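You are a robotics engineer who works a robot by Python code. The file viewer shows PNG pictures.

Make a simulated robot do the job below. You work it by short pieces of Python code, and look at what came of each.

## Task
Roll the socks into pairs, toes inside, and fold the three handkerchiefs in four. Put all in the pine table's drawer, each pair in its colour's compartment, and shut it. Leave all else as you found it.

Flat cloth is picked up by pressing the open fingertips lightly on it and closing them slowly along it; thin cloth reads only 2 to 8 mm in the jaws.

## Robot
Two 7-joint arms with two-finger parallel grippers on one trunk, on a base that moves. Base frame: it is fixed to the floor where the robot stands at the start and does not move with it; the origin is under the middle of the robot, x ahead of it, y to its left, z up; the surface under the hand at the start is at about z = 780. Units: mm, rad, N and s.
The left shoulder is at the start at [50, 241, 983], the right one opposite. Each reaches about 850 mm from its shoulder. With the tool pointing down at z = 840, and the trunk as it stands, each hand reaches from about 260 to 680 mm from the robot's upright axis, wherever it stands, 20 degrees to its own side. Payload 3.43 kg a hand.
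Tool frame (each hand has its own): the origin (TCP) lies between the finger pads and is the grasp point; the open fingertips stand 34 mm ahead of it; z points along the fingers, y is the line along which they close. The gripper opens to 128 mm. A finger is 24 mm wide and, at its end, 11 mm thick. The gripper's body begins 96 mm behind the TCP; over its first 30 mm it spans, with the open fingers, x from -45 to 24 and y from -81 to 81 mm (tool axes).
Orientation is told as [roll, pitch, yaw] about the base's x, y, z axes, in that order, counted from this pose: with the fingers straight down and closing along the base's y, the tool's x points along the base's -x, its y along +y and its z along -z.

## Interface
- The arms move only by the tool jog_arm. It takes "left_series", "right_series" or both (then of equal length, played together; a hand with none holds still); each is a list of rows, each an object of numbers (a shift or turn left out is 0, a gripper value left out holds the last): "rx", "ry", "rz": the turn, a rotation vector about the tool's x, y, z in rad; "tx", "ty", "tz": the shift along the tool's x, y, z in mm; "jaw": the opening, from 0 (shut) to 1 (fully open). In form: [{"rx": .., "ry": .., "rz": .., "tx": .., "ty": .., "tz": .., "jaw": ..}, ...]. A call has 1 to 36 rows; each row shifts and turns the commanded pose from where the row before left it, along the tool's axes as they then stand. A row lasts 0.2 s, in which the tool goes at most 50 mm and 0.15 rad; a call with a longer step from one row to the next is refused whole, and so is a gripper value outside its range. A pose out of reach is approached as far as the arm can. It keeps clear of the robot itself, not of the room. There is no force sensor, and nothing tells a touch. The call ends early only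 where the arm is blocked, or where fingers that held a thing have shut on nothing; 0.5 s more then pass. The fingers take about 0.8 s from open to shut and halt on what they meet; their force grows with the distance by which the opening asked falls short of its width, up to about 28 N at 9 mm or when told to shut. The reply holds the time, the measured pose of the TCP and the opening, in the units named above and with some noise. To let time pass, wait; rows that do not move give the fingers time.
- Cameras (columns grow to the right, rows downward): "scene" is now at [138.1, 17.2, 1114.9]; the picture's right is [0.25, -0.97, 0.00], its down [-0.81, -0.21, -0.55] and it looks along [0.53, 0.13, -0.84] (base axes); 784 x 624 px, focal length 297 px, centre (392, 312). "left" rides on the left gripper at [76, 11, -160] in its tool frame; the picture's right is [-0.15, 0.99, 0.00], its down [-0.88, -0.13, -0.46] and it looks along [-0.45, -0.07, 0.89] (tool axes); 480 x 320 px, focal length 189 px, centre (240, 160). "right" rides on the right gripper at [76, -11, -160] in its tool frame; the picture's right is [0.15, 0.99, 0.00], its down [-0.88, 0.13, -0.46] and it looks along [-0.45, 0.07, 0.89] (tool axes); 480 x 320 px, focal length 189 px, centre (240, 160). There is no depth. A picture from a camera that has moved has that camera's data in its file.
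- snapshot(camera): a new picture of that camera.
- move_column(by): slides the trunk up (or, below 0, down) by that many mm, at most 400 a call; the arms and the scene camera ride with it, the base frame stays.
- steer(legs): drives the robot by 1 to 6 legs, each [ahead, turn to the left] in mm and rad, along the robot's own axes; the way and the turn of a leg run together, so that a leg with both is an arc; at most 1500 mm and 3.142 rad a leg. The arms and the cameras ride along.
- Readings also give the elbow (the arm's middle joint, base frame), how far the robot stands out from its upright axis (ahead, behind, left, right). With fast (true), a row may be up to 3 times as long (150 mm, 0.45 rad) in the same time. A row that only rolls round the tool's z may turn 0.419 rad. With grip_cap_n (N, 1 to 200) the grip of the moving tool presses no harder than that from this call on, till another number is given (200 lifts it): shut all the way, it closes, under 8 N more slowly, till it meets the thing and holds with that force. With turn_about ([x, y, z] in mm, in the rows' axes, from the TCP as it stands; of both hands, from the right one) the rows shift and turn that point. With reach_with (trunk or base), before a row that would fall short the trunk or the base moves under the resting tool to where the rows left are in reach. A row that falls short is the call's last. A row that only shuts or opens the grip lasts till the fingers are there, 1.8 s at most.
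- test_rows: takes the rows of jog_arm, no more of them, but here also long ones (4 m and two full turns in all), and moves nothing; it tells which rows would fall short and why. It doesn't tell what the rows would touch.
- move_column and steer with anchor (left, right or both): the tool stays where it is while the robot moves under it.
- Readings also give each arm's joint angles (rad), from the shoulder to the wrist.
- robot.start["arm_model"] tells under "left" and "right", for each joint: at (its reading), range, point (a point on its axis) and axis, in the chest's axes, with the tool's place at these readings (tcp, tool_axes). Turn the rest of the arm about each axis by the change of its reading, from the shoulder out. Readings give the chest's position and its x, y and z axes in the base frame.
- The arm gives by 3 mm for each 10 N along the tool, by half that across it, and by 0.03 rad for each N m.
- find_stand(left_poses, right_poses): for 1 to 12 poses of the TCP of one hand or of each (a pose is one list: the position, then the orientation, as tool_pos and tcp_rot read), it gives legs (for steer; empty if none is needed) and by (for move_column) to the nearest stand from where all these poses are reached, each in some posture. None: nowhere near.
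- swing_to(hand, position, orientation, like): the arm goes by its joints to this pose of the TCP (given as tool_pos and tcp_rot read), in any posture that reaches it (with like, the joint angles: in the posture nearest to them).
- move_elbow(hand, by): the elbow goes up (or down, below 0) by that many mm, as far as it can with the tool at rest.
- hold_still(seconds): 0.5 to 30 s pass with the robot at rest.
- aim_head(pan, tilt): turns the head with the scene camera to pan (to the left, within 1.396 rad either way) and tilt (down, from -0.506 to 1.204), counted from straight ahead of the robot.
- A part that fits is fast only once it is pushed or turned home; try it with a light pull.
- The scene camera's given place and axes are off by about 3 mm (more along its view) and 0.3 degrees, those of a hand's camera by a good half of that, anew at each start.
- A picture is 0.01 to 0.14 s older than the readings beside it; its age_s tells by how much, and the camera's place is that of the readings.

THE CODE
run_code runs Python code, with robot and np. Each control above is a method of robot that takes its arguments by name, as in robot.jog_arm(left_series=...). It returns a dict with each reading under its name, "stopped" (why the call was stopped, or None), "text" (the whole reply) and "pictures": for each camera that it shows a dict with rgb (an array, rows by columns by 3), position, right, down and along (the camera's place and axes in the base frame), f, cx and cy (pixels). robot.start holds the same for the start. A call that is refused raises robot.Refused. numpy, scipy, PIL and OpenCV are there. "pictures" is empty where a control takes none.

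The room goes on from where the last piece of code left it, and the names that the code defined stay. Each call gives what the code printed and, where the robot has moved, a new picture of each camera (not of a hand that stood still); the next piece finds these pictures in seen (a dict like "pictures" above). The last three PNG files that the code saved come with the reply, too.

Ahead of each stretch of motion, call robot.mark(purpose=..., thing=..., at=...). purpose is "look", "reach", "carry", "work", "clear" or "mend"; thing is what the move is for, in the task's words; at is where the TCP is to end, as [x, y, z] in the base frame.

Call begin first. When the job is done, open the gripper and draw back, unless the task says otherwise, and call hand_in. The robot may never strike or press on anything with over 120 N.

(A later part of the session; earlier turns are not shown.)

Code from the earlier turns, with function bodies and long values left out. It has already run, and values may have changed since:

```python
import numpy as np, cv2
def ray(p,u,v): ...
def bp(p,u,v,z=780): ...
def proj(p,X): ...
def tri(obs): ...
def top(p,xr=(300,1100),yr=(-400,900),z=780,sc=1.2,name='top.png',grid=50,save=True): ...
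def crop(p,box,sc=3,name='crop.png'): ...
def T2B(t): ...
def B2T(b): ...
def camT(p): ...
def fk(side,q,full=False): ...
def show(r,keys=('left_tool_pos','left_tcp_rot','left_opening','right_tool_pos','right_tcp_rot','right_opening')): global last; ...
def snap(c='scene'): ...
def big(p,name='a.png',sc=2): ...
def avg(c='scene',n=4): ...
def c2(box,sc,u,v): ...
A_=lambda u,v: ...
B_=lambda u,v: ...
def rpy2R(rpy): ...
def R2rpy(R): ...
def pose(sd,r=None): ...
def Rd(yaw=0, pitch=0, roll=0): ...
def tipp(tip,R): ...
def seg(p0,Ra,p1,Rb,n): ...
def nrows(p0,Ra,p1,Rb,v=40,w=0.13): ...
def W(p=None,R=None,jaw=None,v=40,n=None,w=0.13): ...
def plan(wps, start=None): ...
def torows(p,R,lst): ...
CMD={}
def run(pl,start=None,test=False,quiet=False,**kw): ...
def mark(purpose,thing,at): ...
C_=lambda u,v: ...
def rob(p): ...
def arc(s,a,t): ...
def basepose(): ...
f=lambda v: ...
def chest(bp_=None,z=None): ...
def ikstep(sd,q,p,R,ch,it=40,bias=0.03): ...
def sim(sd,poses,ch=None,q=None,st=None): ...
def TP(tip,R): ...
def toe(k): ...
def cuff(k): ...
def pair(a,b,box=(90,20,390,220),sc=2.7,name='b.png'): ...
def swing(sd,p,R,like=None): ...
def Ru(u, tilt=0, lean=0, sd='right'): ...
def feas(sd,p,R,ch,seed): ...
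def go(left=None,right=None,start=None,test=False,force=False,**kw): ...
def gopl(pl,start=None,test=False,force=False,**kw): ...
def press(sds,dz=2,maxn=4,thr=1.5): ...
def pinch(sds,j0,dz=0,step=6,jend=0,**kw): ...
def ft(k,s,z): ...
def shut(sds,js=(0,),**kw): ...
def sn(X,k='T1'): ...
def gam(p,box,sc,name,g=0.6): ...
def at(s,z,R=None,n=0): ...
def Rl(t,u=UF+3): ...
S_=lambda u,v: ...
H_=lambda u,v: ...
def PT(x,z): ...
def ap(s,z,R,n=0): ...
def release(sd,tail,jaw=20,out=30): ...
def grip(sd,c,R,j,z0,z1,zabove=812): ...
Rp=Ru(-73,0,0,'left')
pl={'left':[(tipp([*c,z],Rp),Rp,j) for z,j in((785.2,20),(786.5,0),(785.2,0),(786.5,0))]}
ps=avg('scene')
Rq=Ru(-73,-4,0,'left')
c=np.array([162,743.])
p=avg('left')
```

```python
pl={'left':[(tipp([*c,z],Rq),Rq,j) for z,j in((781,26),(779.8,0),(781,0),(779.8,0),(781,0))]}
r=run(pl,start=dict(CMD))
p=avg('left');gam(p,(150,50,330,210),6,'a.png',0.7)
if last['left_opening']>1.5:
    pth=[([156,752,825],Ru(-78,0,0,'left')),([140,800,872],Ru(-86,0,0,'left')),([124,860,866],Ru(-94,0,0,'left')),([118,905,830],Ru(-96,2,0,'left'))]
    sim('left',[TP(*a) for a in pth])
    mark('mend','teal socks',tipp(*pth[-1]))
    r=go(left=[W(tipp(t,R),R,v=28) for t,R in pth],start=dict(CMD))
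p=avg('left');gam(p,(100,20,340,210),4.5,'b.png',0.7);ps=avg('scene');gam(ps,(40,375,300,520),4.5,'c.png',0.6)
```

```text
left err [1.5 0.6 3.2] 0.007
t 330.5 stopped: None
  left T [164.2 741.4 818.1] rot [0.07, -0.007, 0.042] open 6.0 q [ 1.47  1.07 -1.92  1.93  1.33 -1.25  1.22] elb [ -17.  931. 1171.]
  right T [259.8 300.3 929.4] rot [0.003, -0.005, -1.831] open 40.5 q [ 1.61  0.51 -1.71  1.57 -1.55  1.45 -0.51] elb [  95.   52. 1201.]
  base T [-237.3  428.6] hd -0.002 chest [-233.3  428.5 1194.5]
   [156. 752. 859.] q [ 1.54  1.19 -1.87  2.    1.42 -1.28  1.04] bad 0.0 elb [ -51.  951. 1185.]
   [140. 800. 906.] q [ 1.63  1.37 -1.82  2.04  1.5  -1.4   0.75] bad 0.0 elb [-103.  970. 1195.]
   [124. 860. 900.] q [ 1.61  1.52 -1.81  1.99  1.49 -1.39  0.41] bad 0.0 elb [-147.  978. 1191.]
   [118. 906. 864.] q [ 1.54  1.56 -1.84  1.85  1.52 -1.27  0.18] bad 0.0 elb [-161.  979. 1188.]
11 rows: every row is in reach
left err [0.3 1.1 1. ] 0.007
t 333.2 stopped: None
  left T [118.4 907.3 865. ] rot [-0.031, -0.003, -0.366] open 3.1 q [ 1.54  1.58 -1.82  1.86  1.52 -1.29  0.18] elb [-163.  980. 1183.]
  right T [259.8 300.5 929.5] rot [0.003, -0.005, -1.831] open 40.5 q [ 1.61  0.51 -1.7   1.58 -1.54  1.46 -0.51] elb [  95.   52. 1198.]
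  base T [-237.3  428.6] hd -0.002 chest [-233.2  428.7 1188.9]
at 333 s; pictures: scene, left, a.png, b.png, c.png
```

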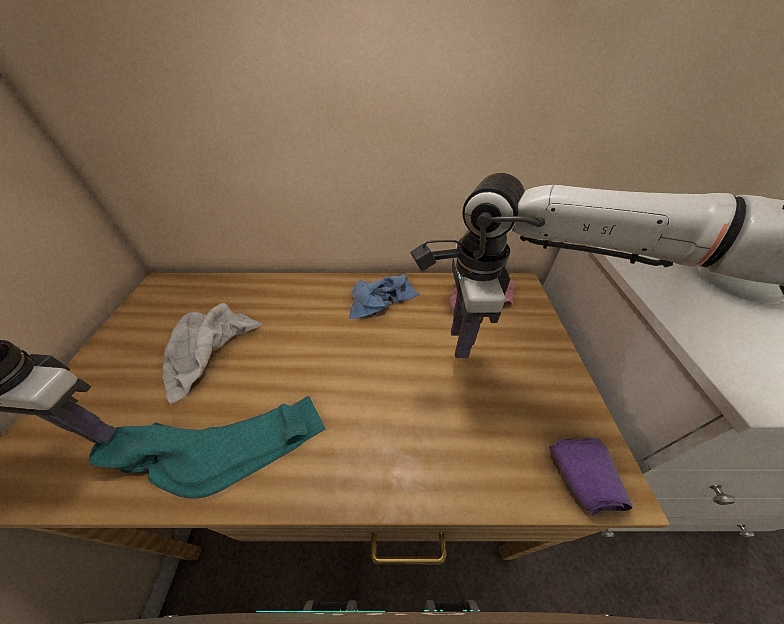

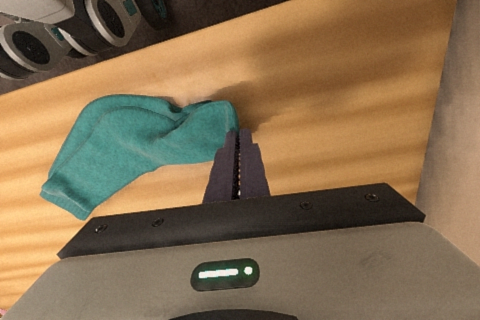

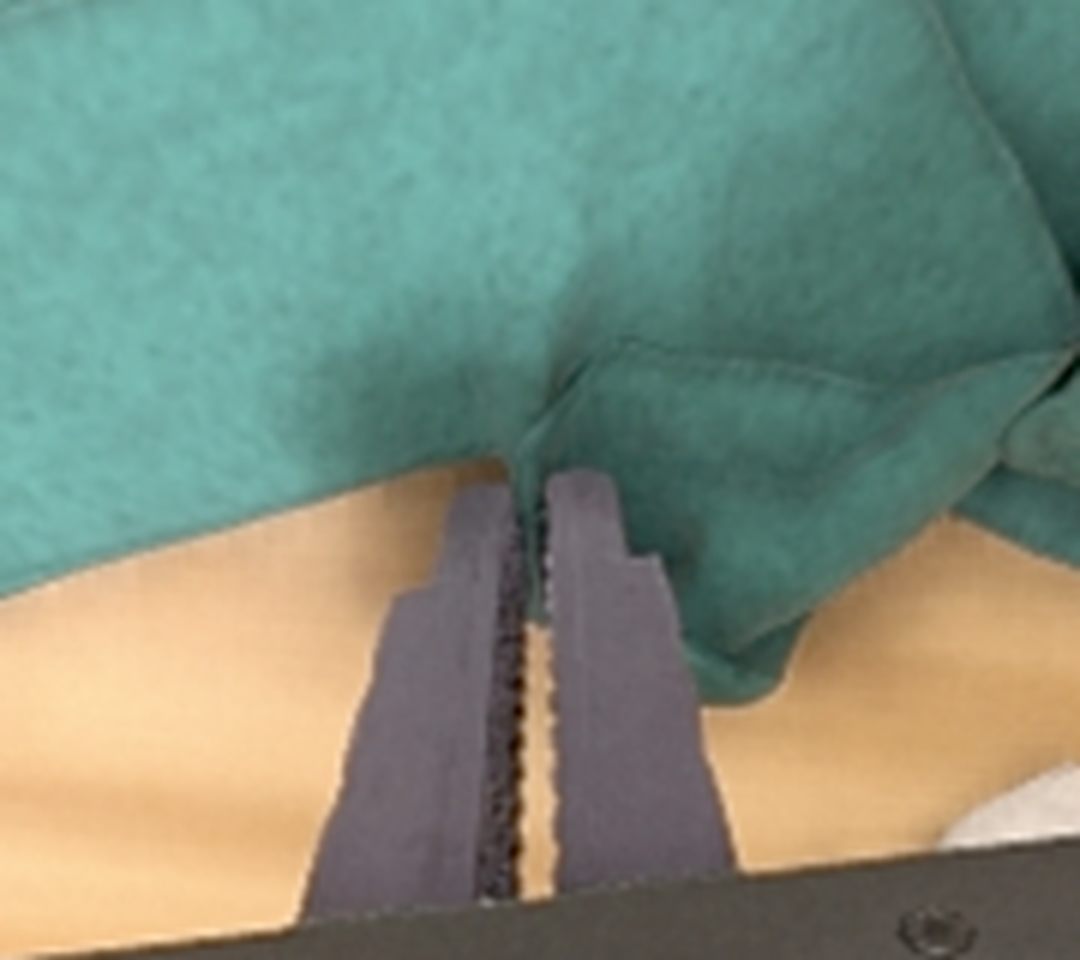

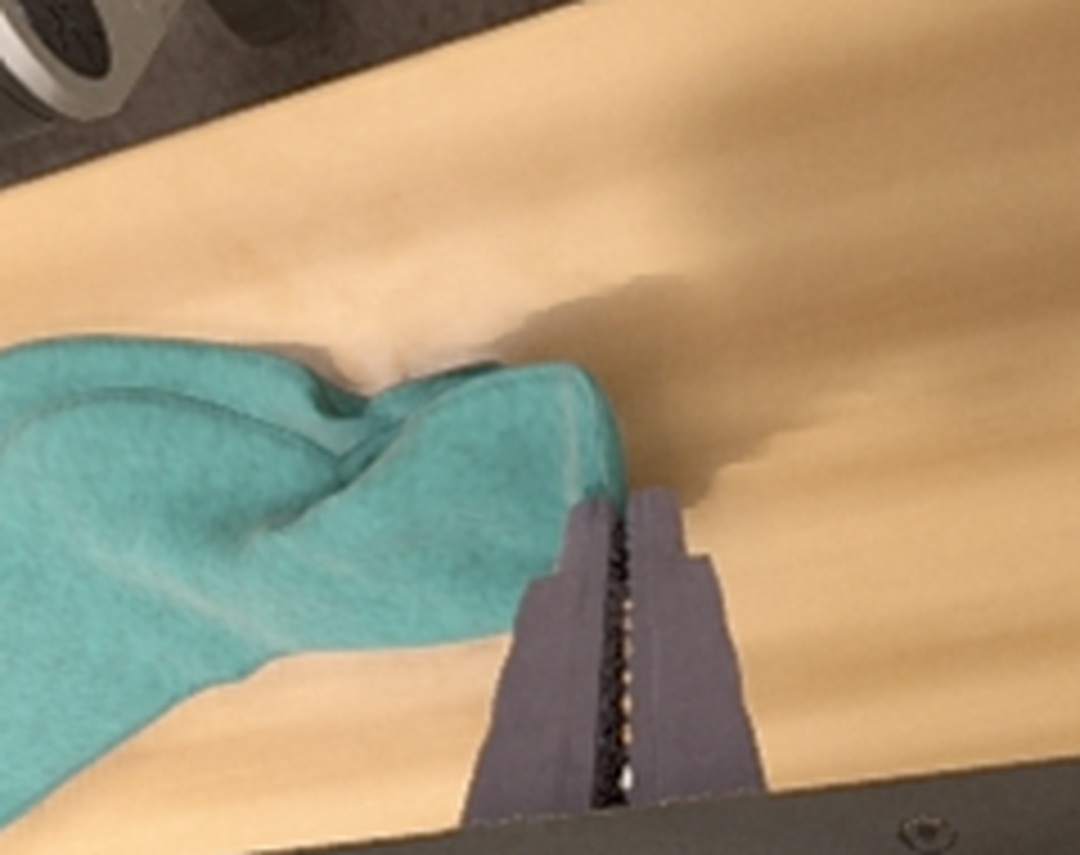

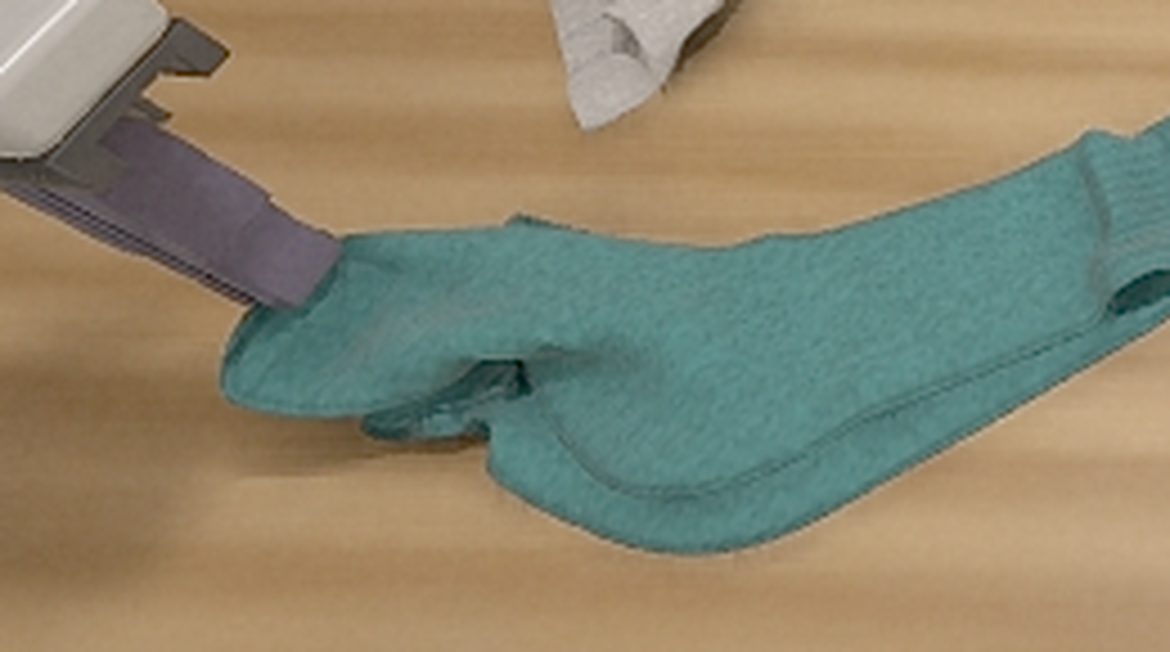

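```python
pth=[([120,917,818],Ru(-96,-4,0,'left')),([119,900,828],Ru(-96,-28,0,'left')),([116,870,830],Ru(-95,-52,0,'left')),([113,842,812],Ru(-94,-60,0,'left'))]
sim('left',[TP(*a) for a in pth])
mark('work','teal socks',tipp(*pth[-1]))
r=go(left=[W(tipp(t,R),R,v=20) for t,R in pth],start=dict(CMD))
p=avg('left');gam(p,(130,40,350,200),5,'b.png',0.7);ps=avg('scene');gam(ps,(80,385,260,510),6,'a.png',0.6)
```

```text
[120. 915. 852.] q [ 1.5   1.55 -1.83  1.88  1.39 -1.28  0.27] bad 0.0 elb [-156.  979. 1182.]
   [117. 884. 858.] q [ 1.44  1.35 -1.87  2.13  0.95 -1.57  0.79] bad 0.0 elb [ -98.  968. 1172.]
   [114. 843. 851.] q [ 1.37  0.93 -2.04  2.09  0.81 -1.96  1.23] bad 0.1 elb [  11.  908. 1139.]
   [111. 813. 829.] q [ 1.41  0.64 -2.26  1.95  0.97 -1.97  1.48] bad 0.2 elb [  70.  842. 1135.]
11 rows: every row is in reach
left err [0.7 0.8 0.8] 0.005
t 336.0 stopped: None
  left T [111.7 813.4 829.8] rot [1.051, 0.002, -0.328] open 3.1 q [ 1.36  0.67 -2.2   1.96  0.93 -2.01  1.44] elb [  63.  849. 1125.]
  right T [259.8 300.7 929.3] rot [0.004, -0.007, -1.831] open 40.5 q [ 1.61  0.51 -1.7   1.58 -1.54  1.46 -0.51] elb [  95.   52. 1198.]
  base T [-237.3  428.6] hd -0.002 chest [-233.2  428.8 1188.5]
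at 336 s; pictures: scene, left, b.png, a.png
```

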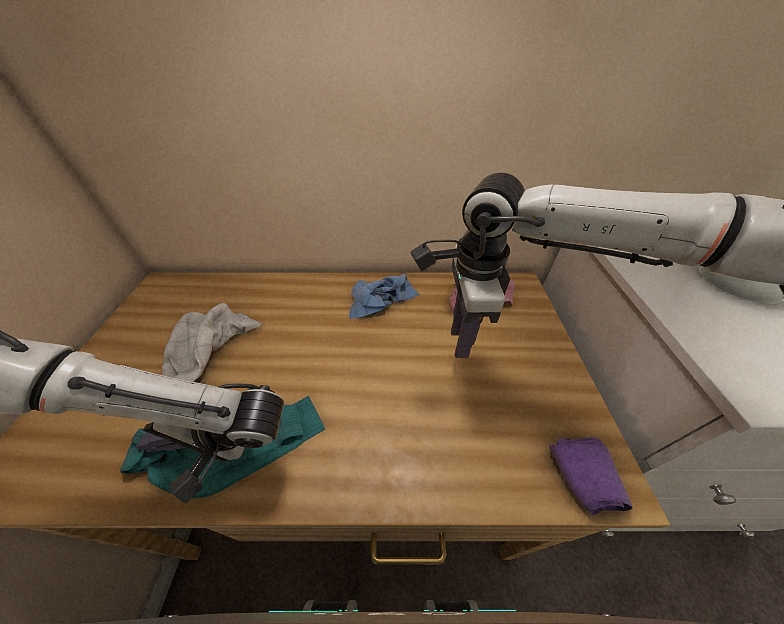

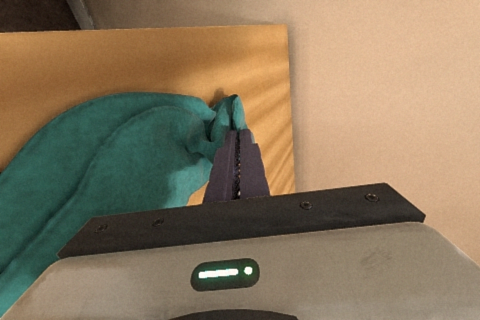

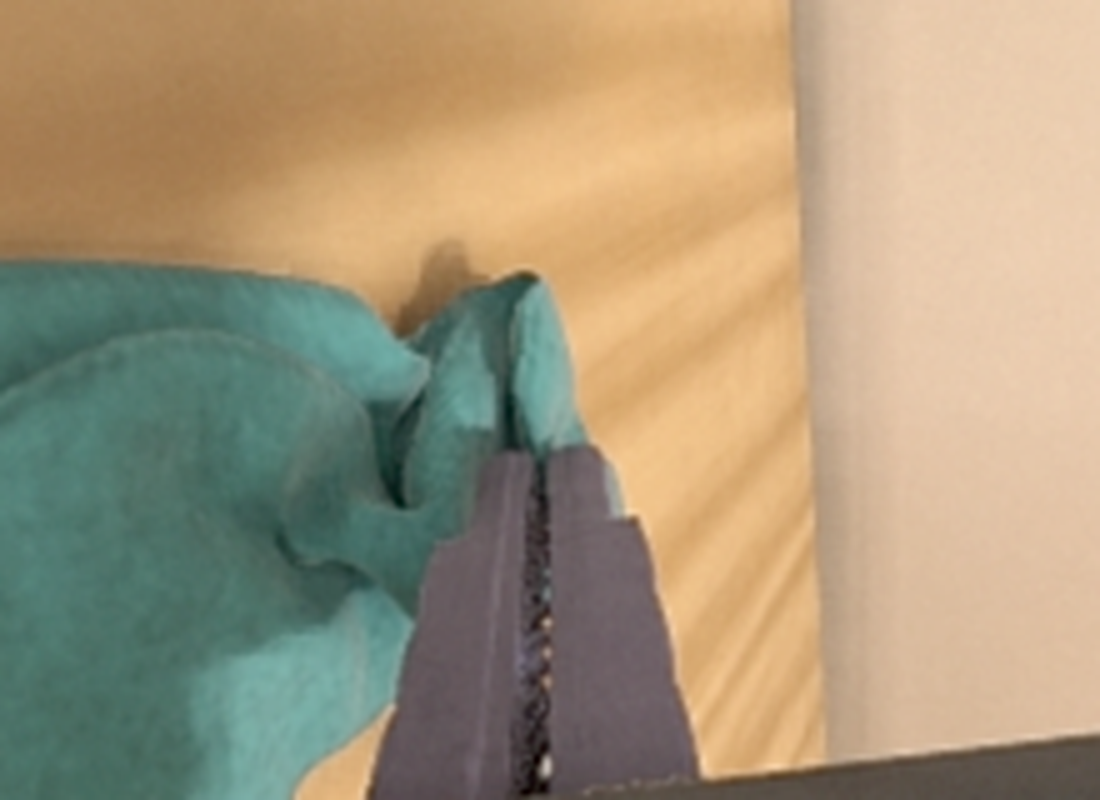

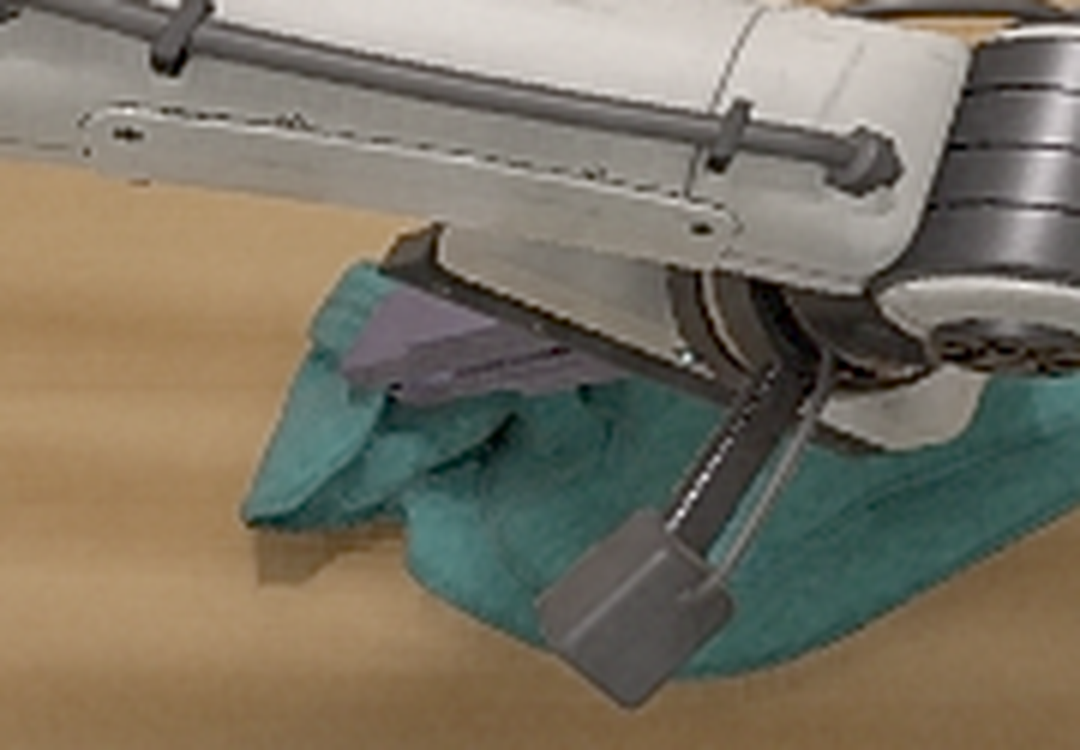

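```python
p0,Ra=CMD['left'];up=Ra[:,1]*np.sign(Ra[2,1])
Rb=Ru(-94,-52,0,'left');Rc_=Ru(-94,-32,0,'left');Rn=Ru(-96,6,0,'left')
mark('clear','teal socks',tipp([114,865,855],Rn))
r=go(left=[W(p0+[0,-4,-4],Ra,20,n=1),W(p0+up*6+[0,-5,-6],Ra,20,n=2),W(tipp([112,815,824],Rb),Rb,22,v=10),W(tipp([112,822,855],Rc_),Rc_,32),W(tipp([114,865,855],Rn),Rn,40)],start=dict(CMD))
p=avg('left');gam(p,(100,20,340,210),4.5,'b.png',0.7);ps=avg('scene');gam(ps,(60,385,280,515),5.5,'a.png',0.6);top(p,(0,240),(660,960),792,3.4,'c.png',grid=20)
```

```text
15 rows: every row is in reach
left err [1.7 1.1 1.5] 0.003
t 339.5 stopped: None
  left T [116.1 869.7 890.3] rot [-0.105, 0.002, -0.363] open 40.0 q [ 1.7   1.58 -1.9   1.93  1.6  -1.35  0.23] elb [-163.  980. 1184.]
  right T [260.  300.4 929.3] rot [0.002, -0.005, -1.831] open 40.5 q [ 1.61  0.51 -1.7   1.58 -1.54  1.46 -0.51] elb [  95.   52. 1198.]
  base T [-237.3  428.6] hd -0.002 chest [-232.9  428.6 1188.5]
at 339 s; pictures: scene, left, b.png, a.png, c.png
```

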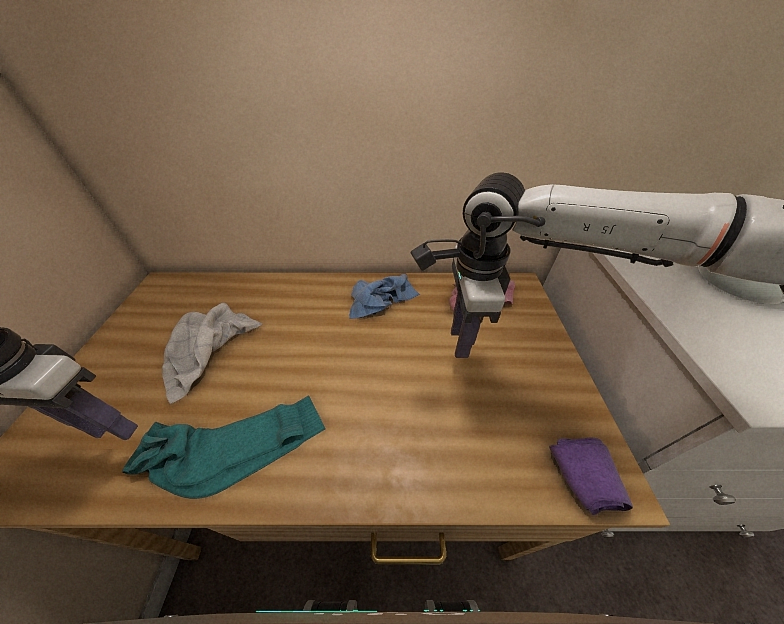

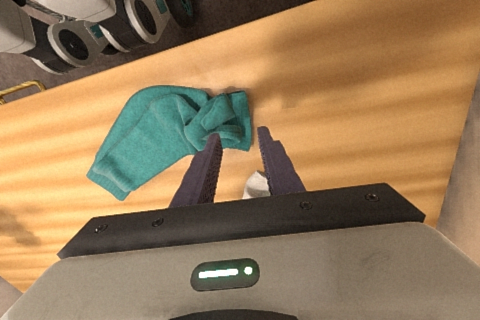

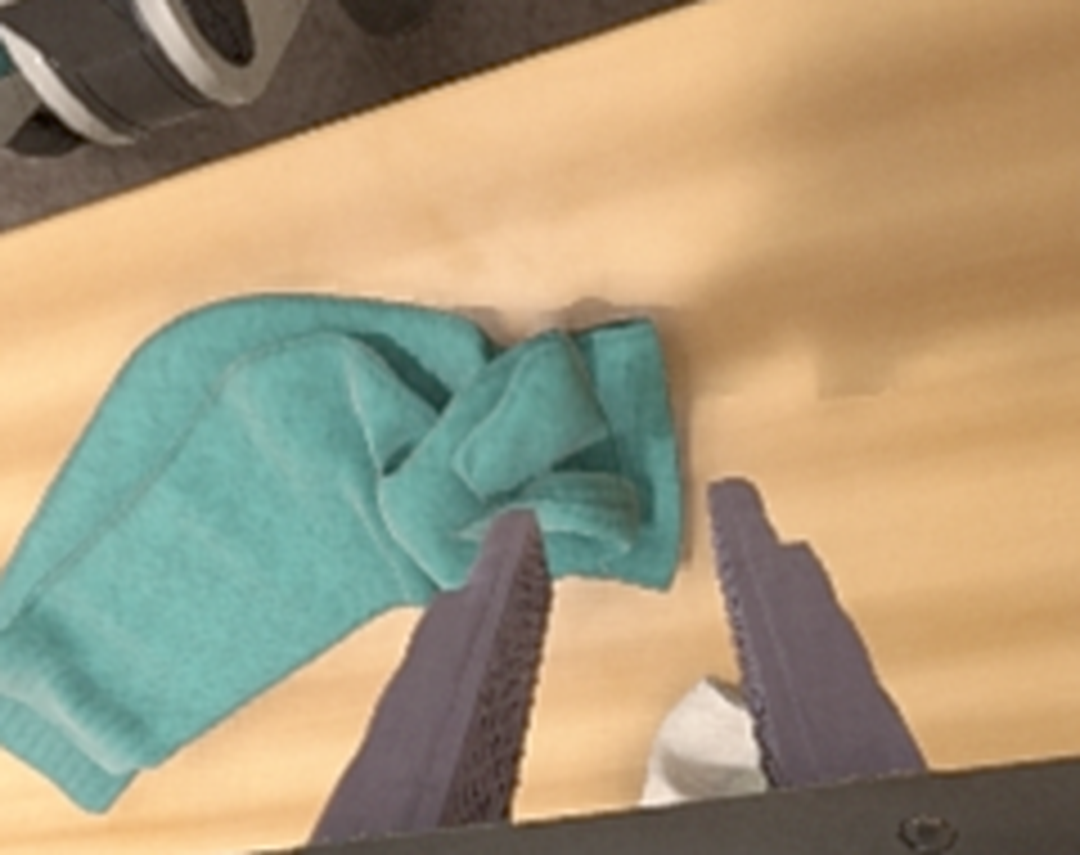

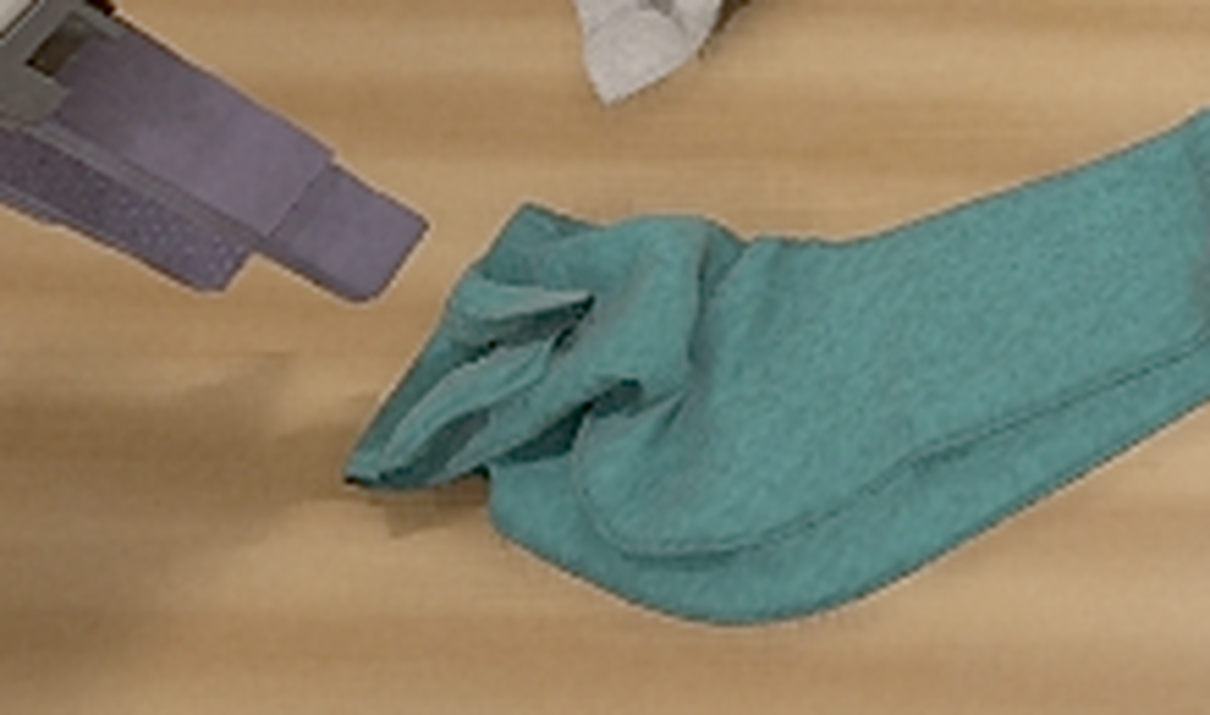

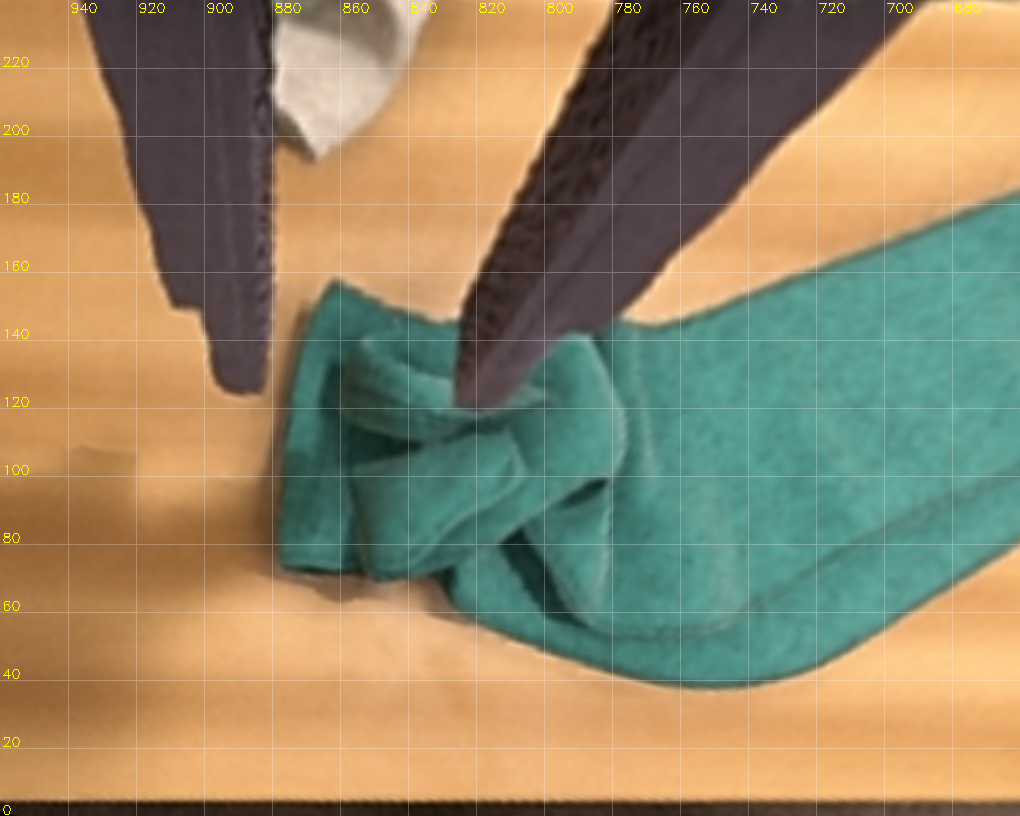

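```python
Rp=Ru(-96,10,0,'left')
mark('reach','teal socks',tipp([113,861,785],Rp))
r=grip('left',(113,861),Rp,42,787,784.5,825)
p=avg('left');gam(p,(150,50,330,210),6,'a.png',0.7)
pth=[([113,858,808],Ru(-96,-10,0,'left')),([111,842,828],Ru(-95,-36,0,'left')),([108,818,828],Ru(-93,-58,0,'left'))]
if last['left_opening']>3:
    mark('work','teal socks',tipp([105,788,806],Ru(-90,-60,0,'left')))
    r=go(left=[W(tipp(t,R),R,v=22) for t,R in pth],start=dict(CMD))
    p=avg('left');gam(p,(130,40,350,200),5,'b.png',0.7);ps=avg('scene');gam(ps,(80,385,280,515),5.5,'c.png',0.6)
```

```text
10 rows: every row is in reach
left err [ 1.7 -0.3  4. ] 0.005
t 341.5 stopped: None
  left T [115.3 866.6 822. ] rot [-0.175, 0.0, -0.366] open 5.3 q [ 1.55  1.51 -1.99  1.81  1.65 -1.12  0.14] elb [-144.  978. 1180.]
  right T [259.8 300.1 929.4] rot [0.003, -0.005, -1.831] open 40.5 q [ 1.61  0.51 -1.7   1.58 -1.54  1.46 -0.51] elb [  95.   52. 1198.]
  base T [-237.3  428.6] hd -0.002 chest [-233.3  428.1 1188.6]
10 rows: every row is in reach
left err [0.3 0.9 0.7] 0.009
t 344.0 stopped: None
  left T [106.7 790.1 846.7] rot [1.016, 0.003, -0.316] open 4.2 q [ 1.44  0.62 -2.21  2.01  1.05 -2.01  1.51] elb [  76.  836. 1142.]
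  right T [259.9 300.5 929.5] rot [0.004, -0.007, -1.831] open 40.5 q [ 1.62  0.51 -1.7   1.58 -1.54  1.46 -0.51] elb [  95.   52. 1198.]
  base T [-237.3  428.6] hd -0.002 chest [-233.1  428.6 1188.3]
at 344 s; pictures: scene, left, a.png, b.png, c.png
```

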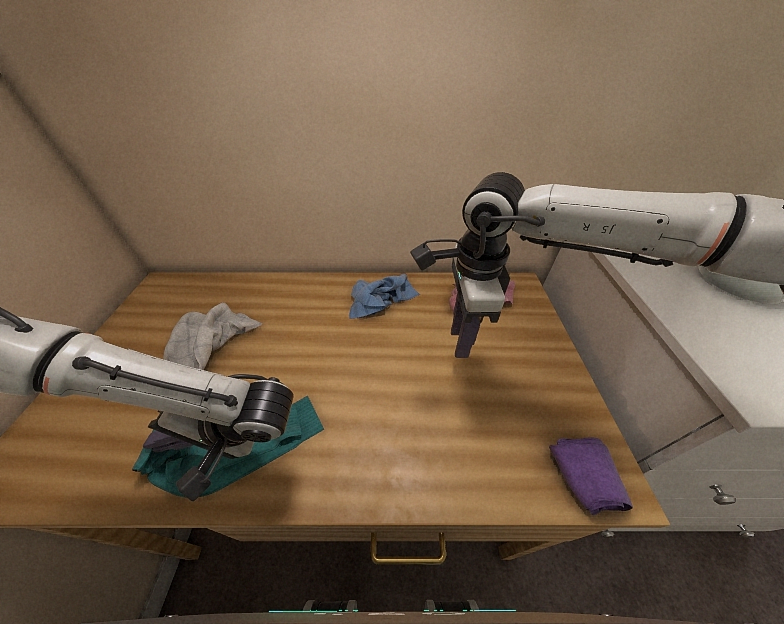

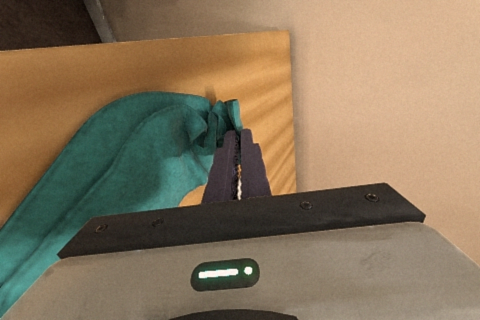

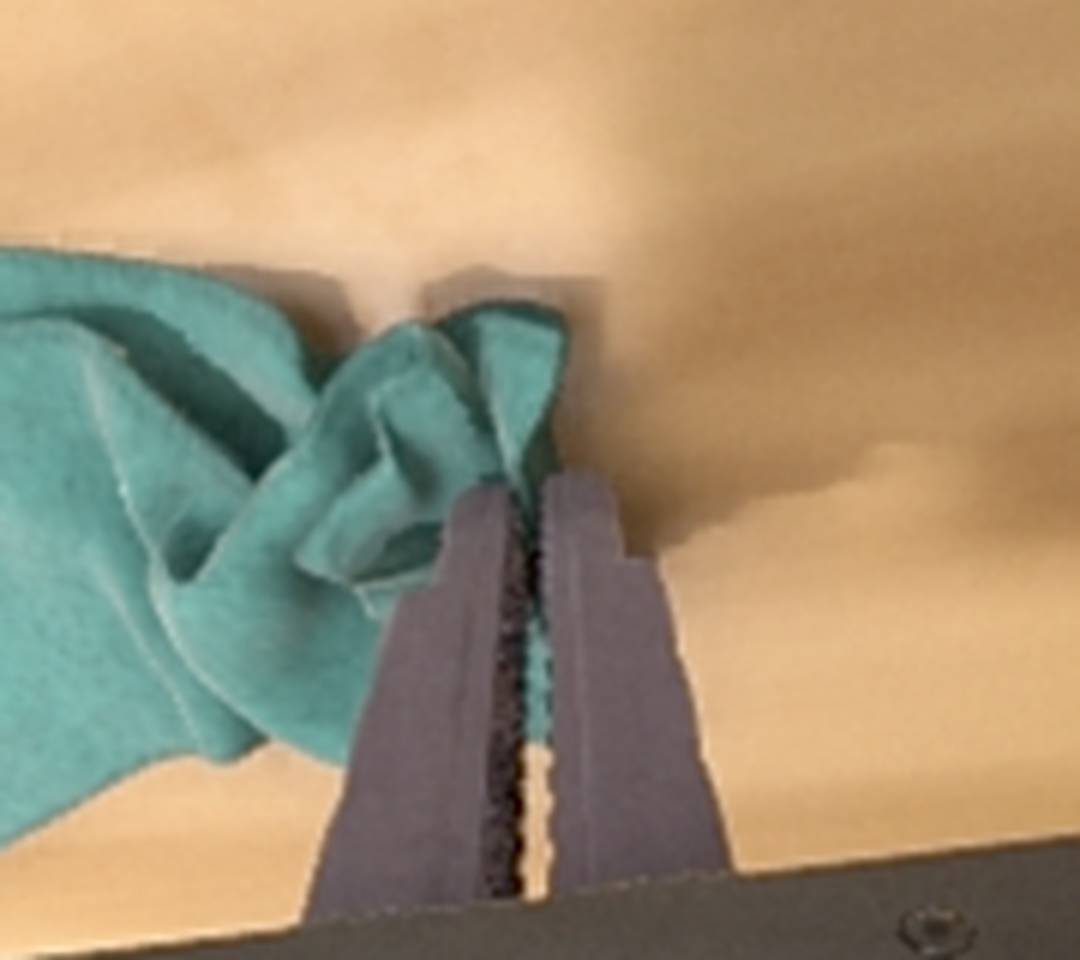

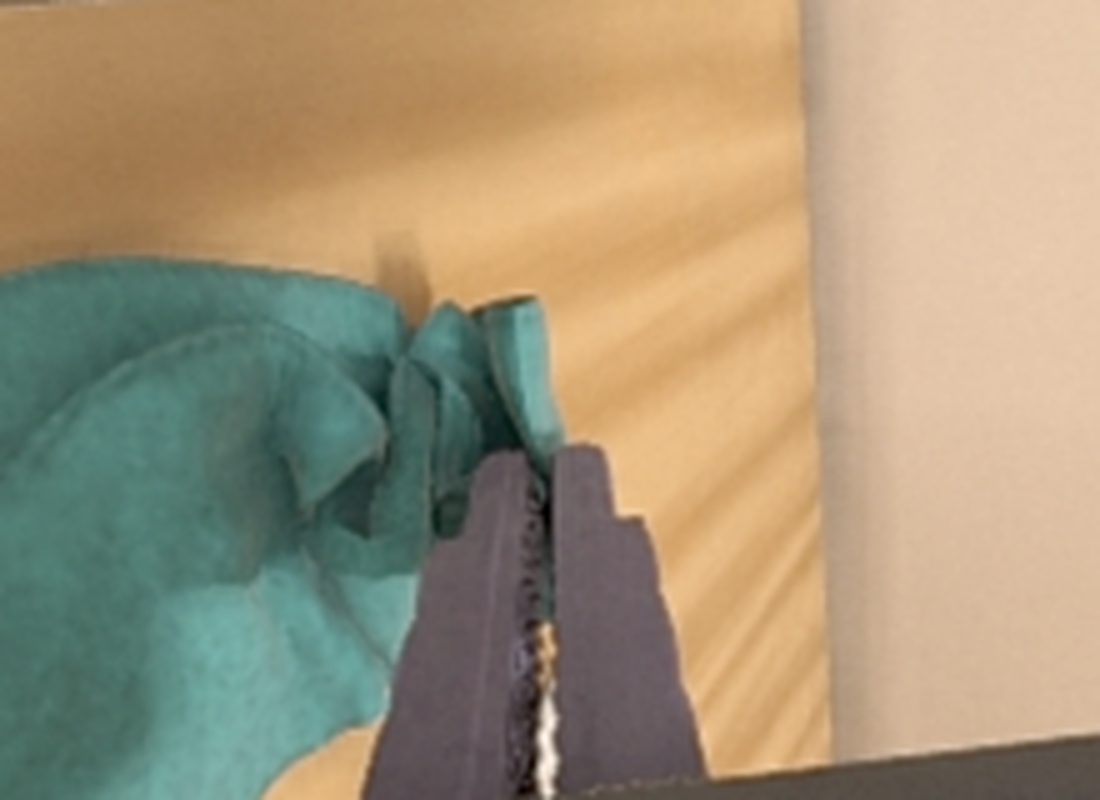

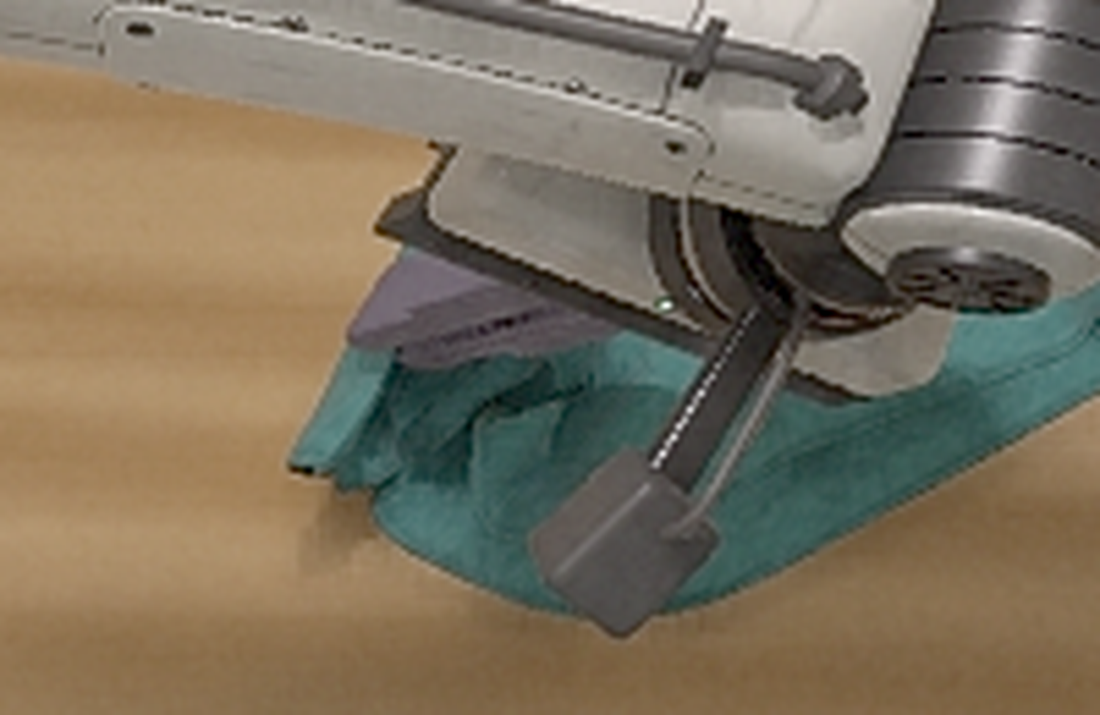

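```python
pth=[([105,795,829],Ru(-90,-58,0,'left')),([102,772,820],Ru(-86,-58,0,'left')),([101,764,806],Ru(-84,-58,0,'left'))]
sim('left',[TP(*a) for a in pth])
mark('work','teal socks',tipp(*pth[-1]))
r=go(left=[W(tipp(t,R),R,v=16) for t,R in pth],start=dict(CMD))
p=avg('left');gam(p,(130,40,350,200),5,'b.png',0.7);ps=avg('scene');gam(ps,(100,385,300,515),5.5,'c.png',0.6)
```

```text
[105. 766. 847.] q [ 1.5   0.5  -2.26  1.95  1.21 -1.95  1.6 ] bad 0.1 elb [  95.  804. 1155.]
   [104. 743. 838.] q [ 1.48  0.41 -2.26  1.86  1.32 -1.93  1.65] bad 0.0 elb [ 106.  778. 1151.]
   [104. 735. 824.] q [ 1.46  0.37 -2.27  1.79  1.35 -1.9   1.67] bad 0.0 elb [ 109.  766. 1143.]
6 rows: every row is in reach
left err [0.5 1.  1. ] 0.008
t 345.7 stopped: None
  left T [104.5 736.4 825. ] rot [1.018, -0.005, -0.155] open 4.2 q [ 1.43  0.39 -2.23  1.8   1.32 -1.94  1.66] elb [ 106.  771. 1135.]
  right T [259.8 300.5 928.9] rot [0.002, -0.007, -1.831] open 40.5 q [ 1.62  0.51 -1.7   1.58 -1.54  1.46 -0.51] elb [  95.   52. 1197.]
  base T [-237.3  428.6] hd -0.002 chest [-233.1  428.6 1187.5]
at 346 s; pictures: scene, left, b.png, c.png
```

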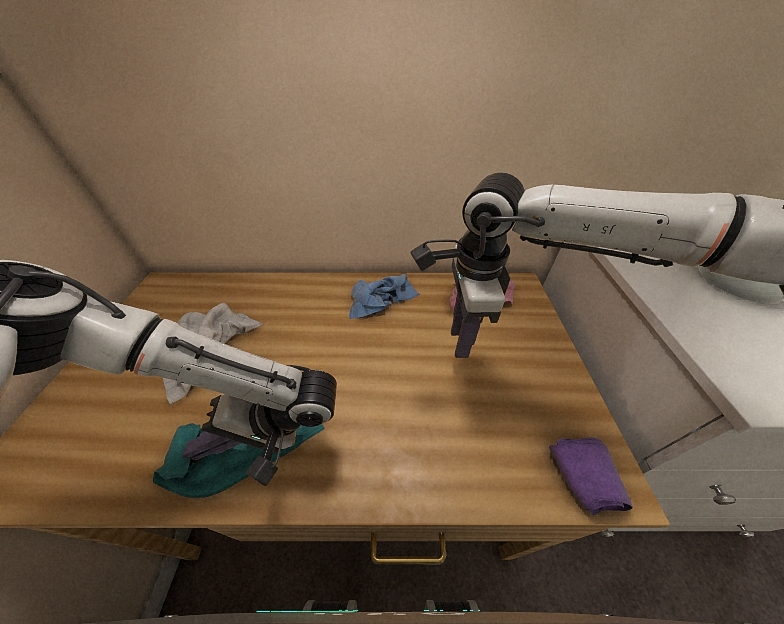

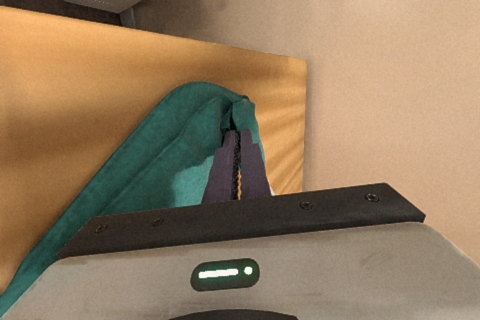

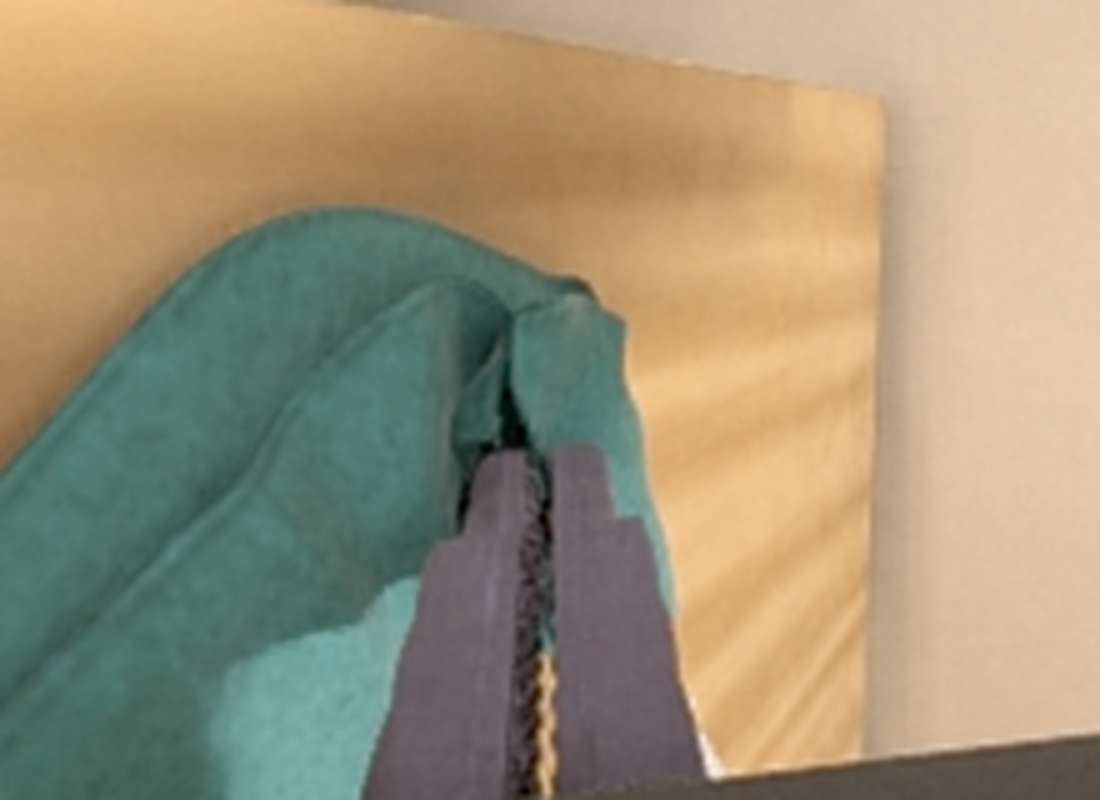

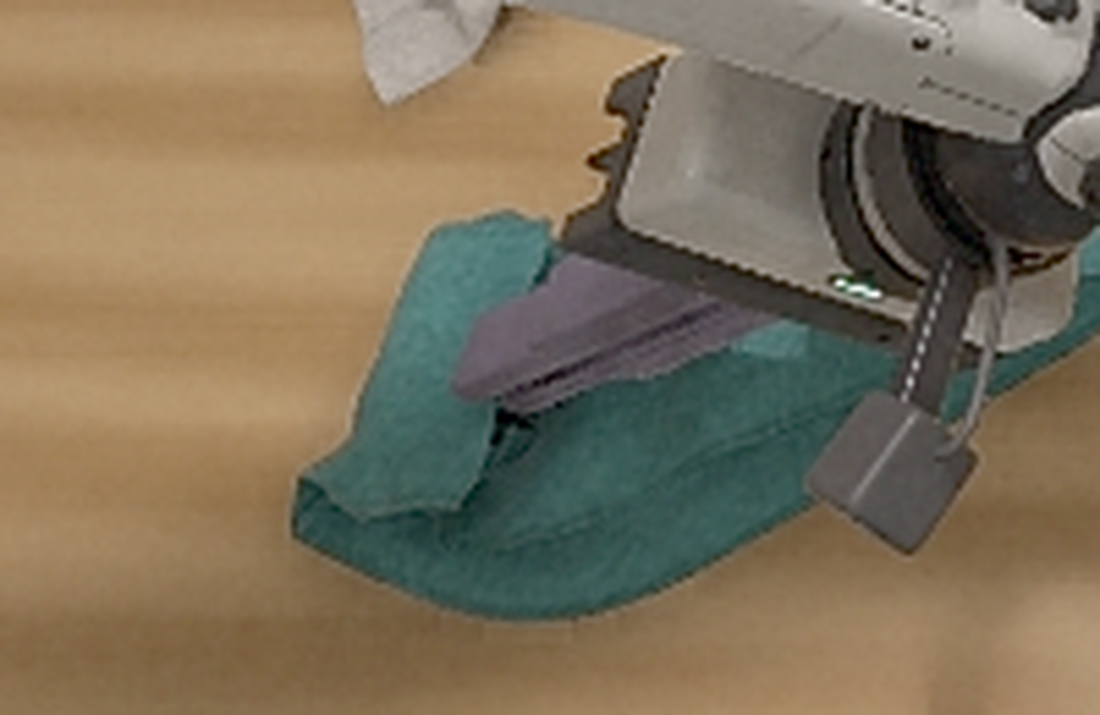

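```python
Ra=Ru(-82,-58,0,'left')
r=go(left=[W(tipp([100,754,802],Ra),Ra,v=8)],start=dict(CMD),quiet=True)
p0,Ra=CMD['left'];up=Ra[:,1]*np.sign(Ra[2,1])
Rb=Ru(-82,-54,0,'left');Rc_=Ru(-84,-32,0,'left');Rn=Ru(-90,6,0,'left')
mark('clear','teal socks',tipp([104,795,855],Rn))
r=go(left=[W(p0+up*2+[0,0,-1],Ra,18,n=1),W(p0+up*6+[0,0,-1],Ra,18,n=2),W(tipp([103,730,819],Rb),Rb,20,v=10),W(tipp([103,742,855],Rc_),Rc_,34),W(tipp([104,795,855],Rn),Rn,44)],start=dict(CMD))
p=avg('left');gam(p,(100,20,340,210),4.5,'b.png',0.7);ps=avg('scene');gam(ps,(100,385,330,515),5,'a.png',0.6);top(p,(0,240),(560,860),795,3.4,'c.png',grid=20)
```

```text
2 rows: every row is in reach
15 rows: every row is in reach
left err [1.4 1.4 1.3] 0.003
t 349.9 stopped: None
  left T [105.4 800.  890.1] rot [-0.107, -0.002, -0.257] open 44.2 q [ 1.84  1.52 -2.07  2.12  1.55 -1.3   0.6 ] elb [-145.  978. 1188.]
  right T [259.9 300.3 929.3] rot [0.002, -0.005, -1.831] open 40.5 q [ 1.61  0.51 -1.7   1.58 -1.54  1.46 -0.51] elb [  95.   52. 1198.]
  base T [-237.3  428.6] hd -0.002 chest [-233.1  428.6 1188.6]
at 350 s; pictures: scene, left, b.png, a.png, c.png
```

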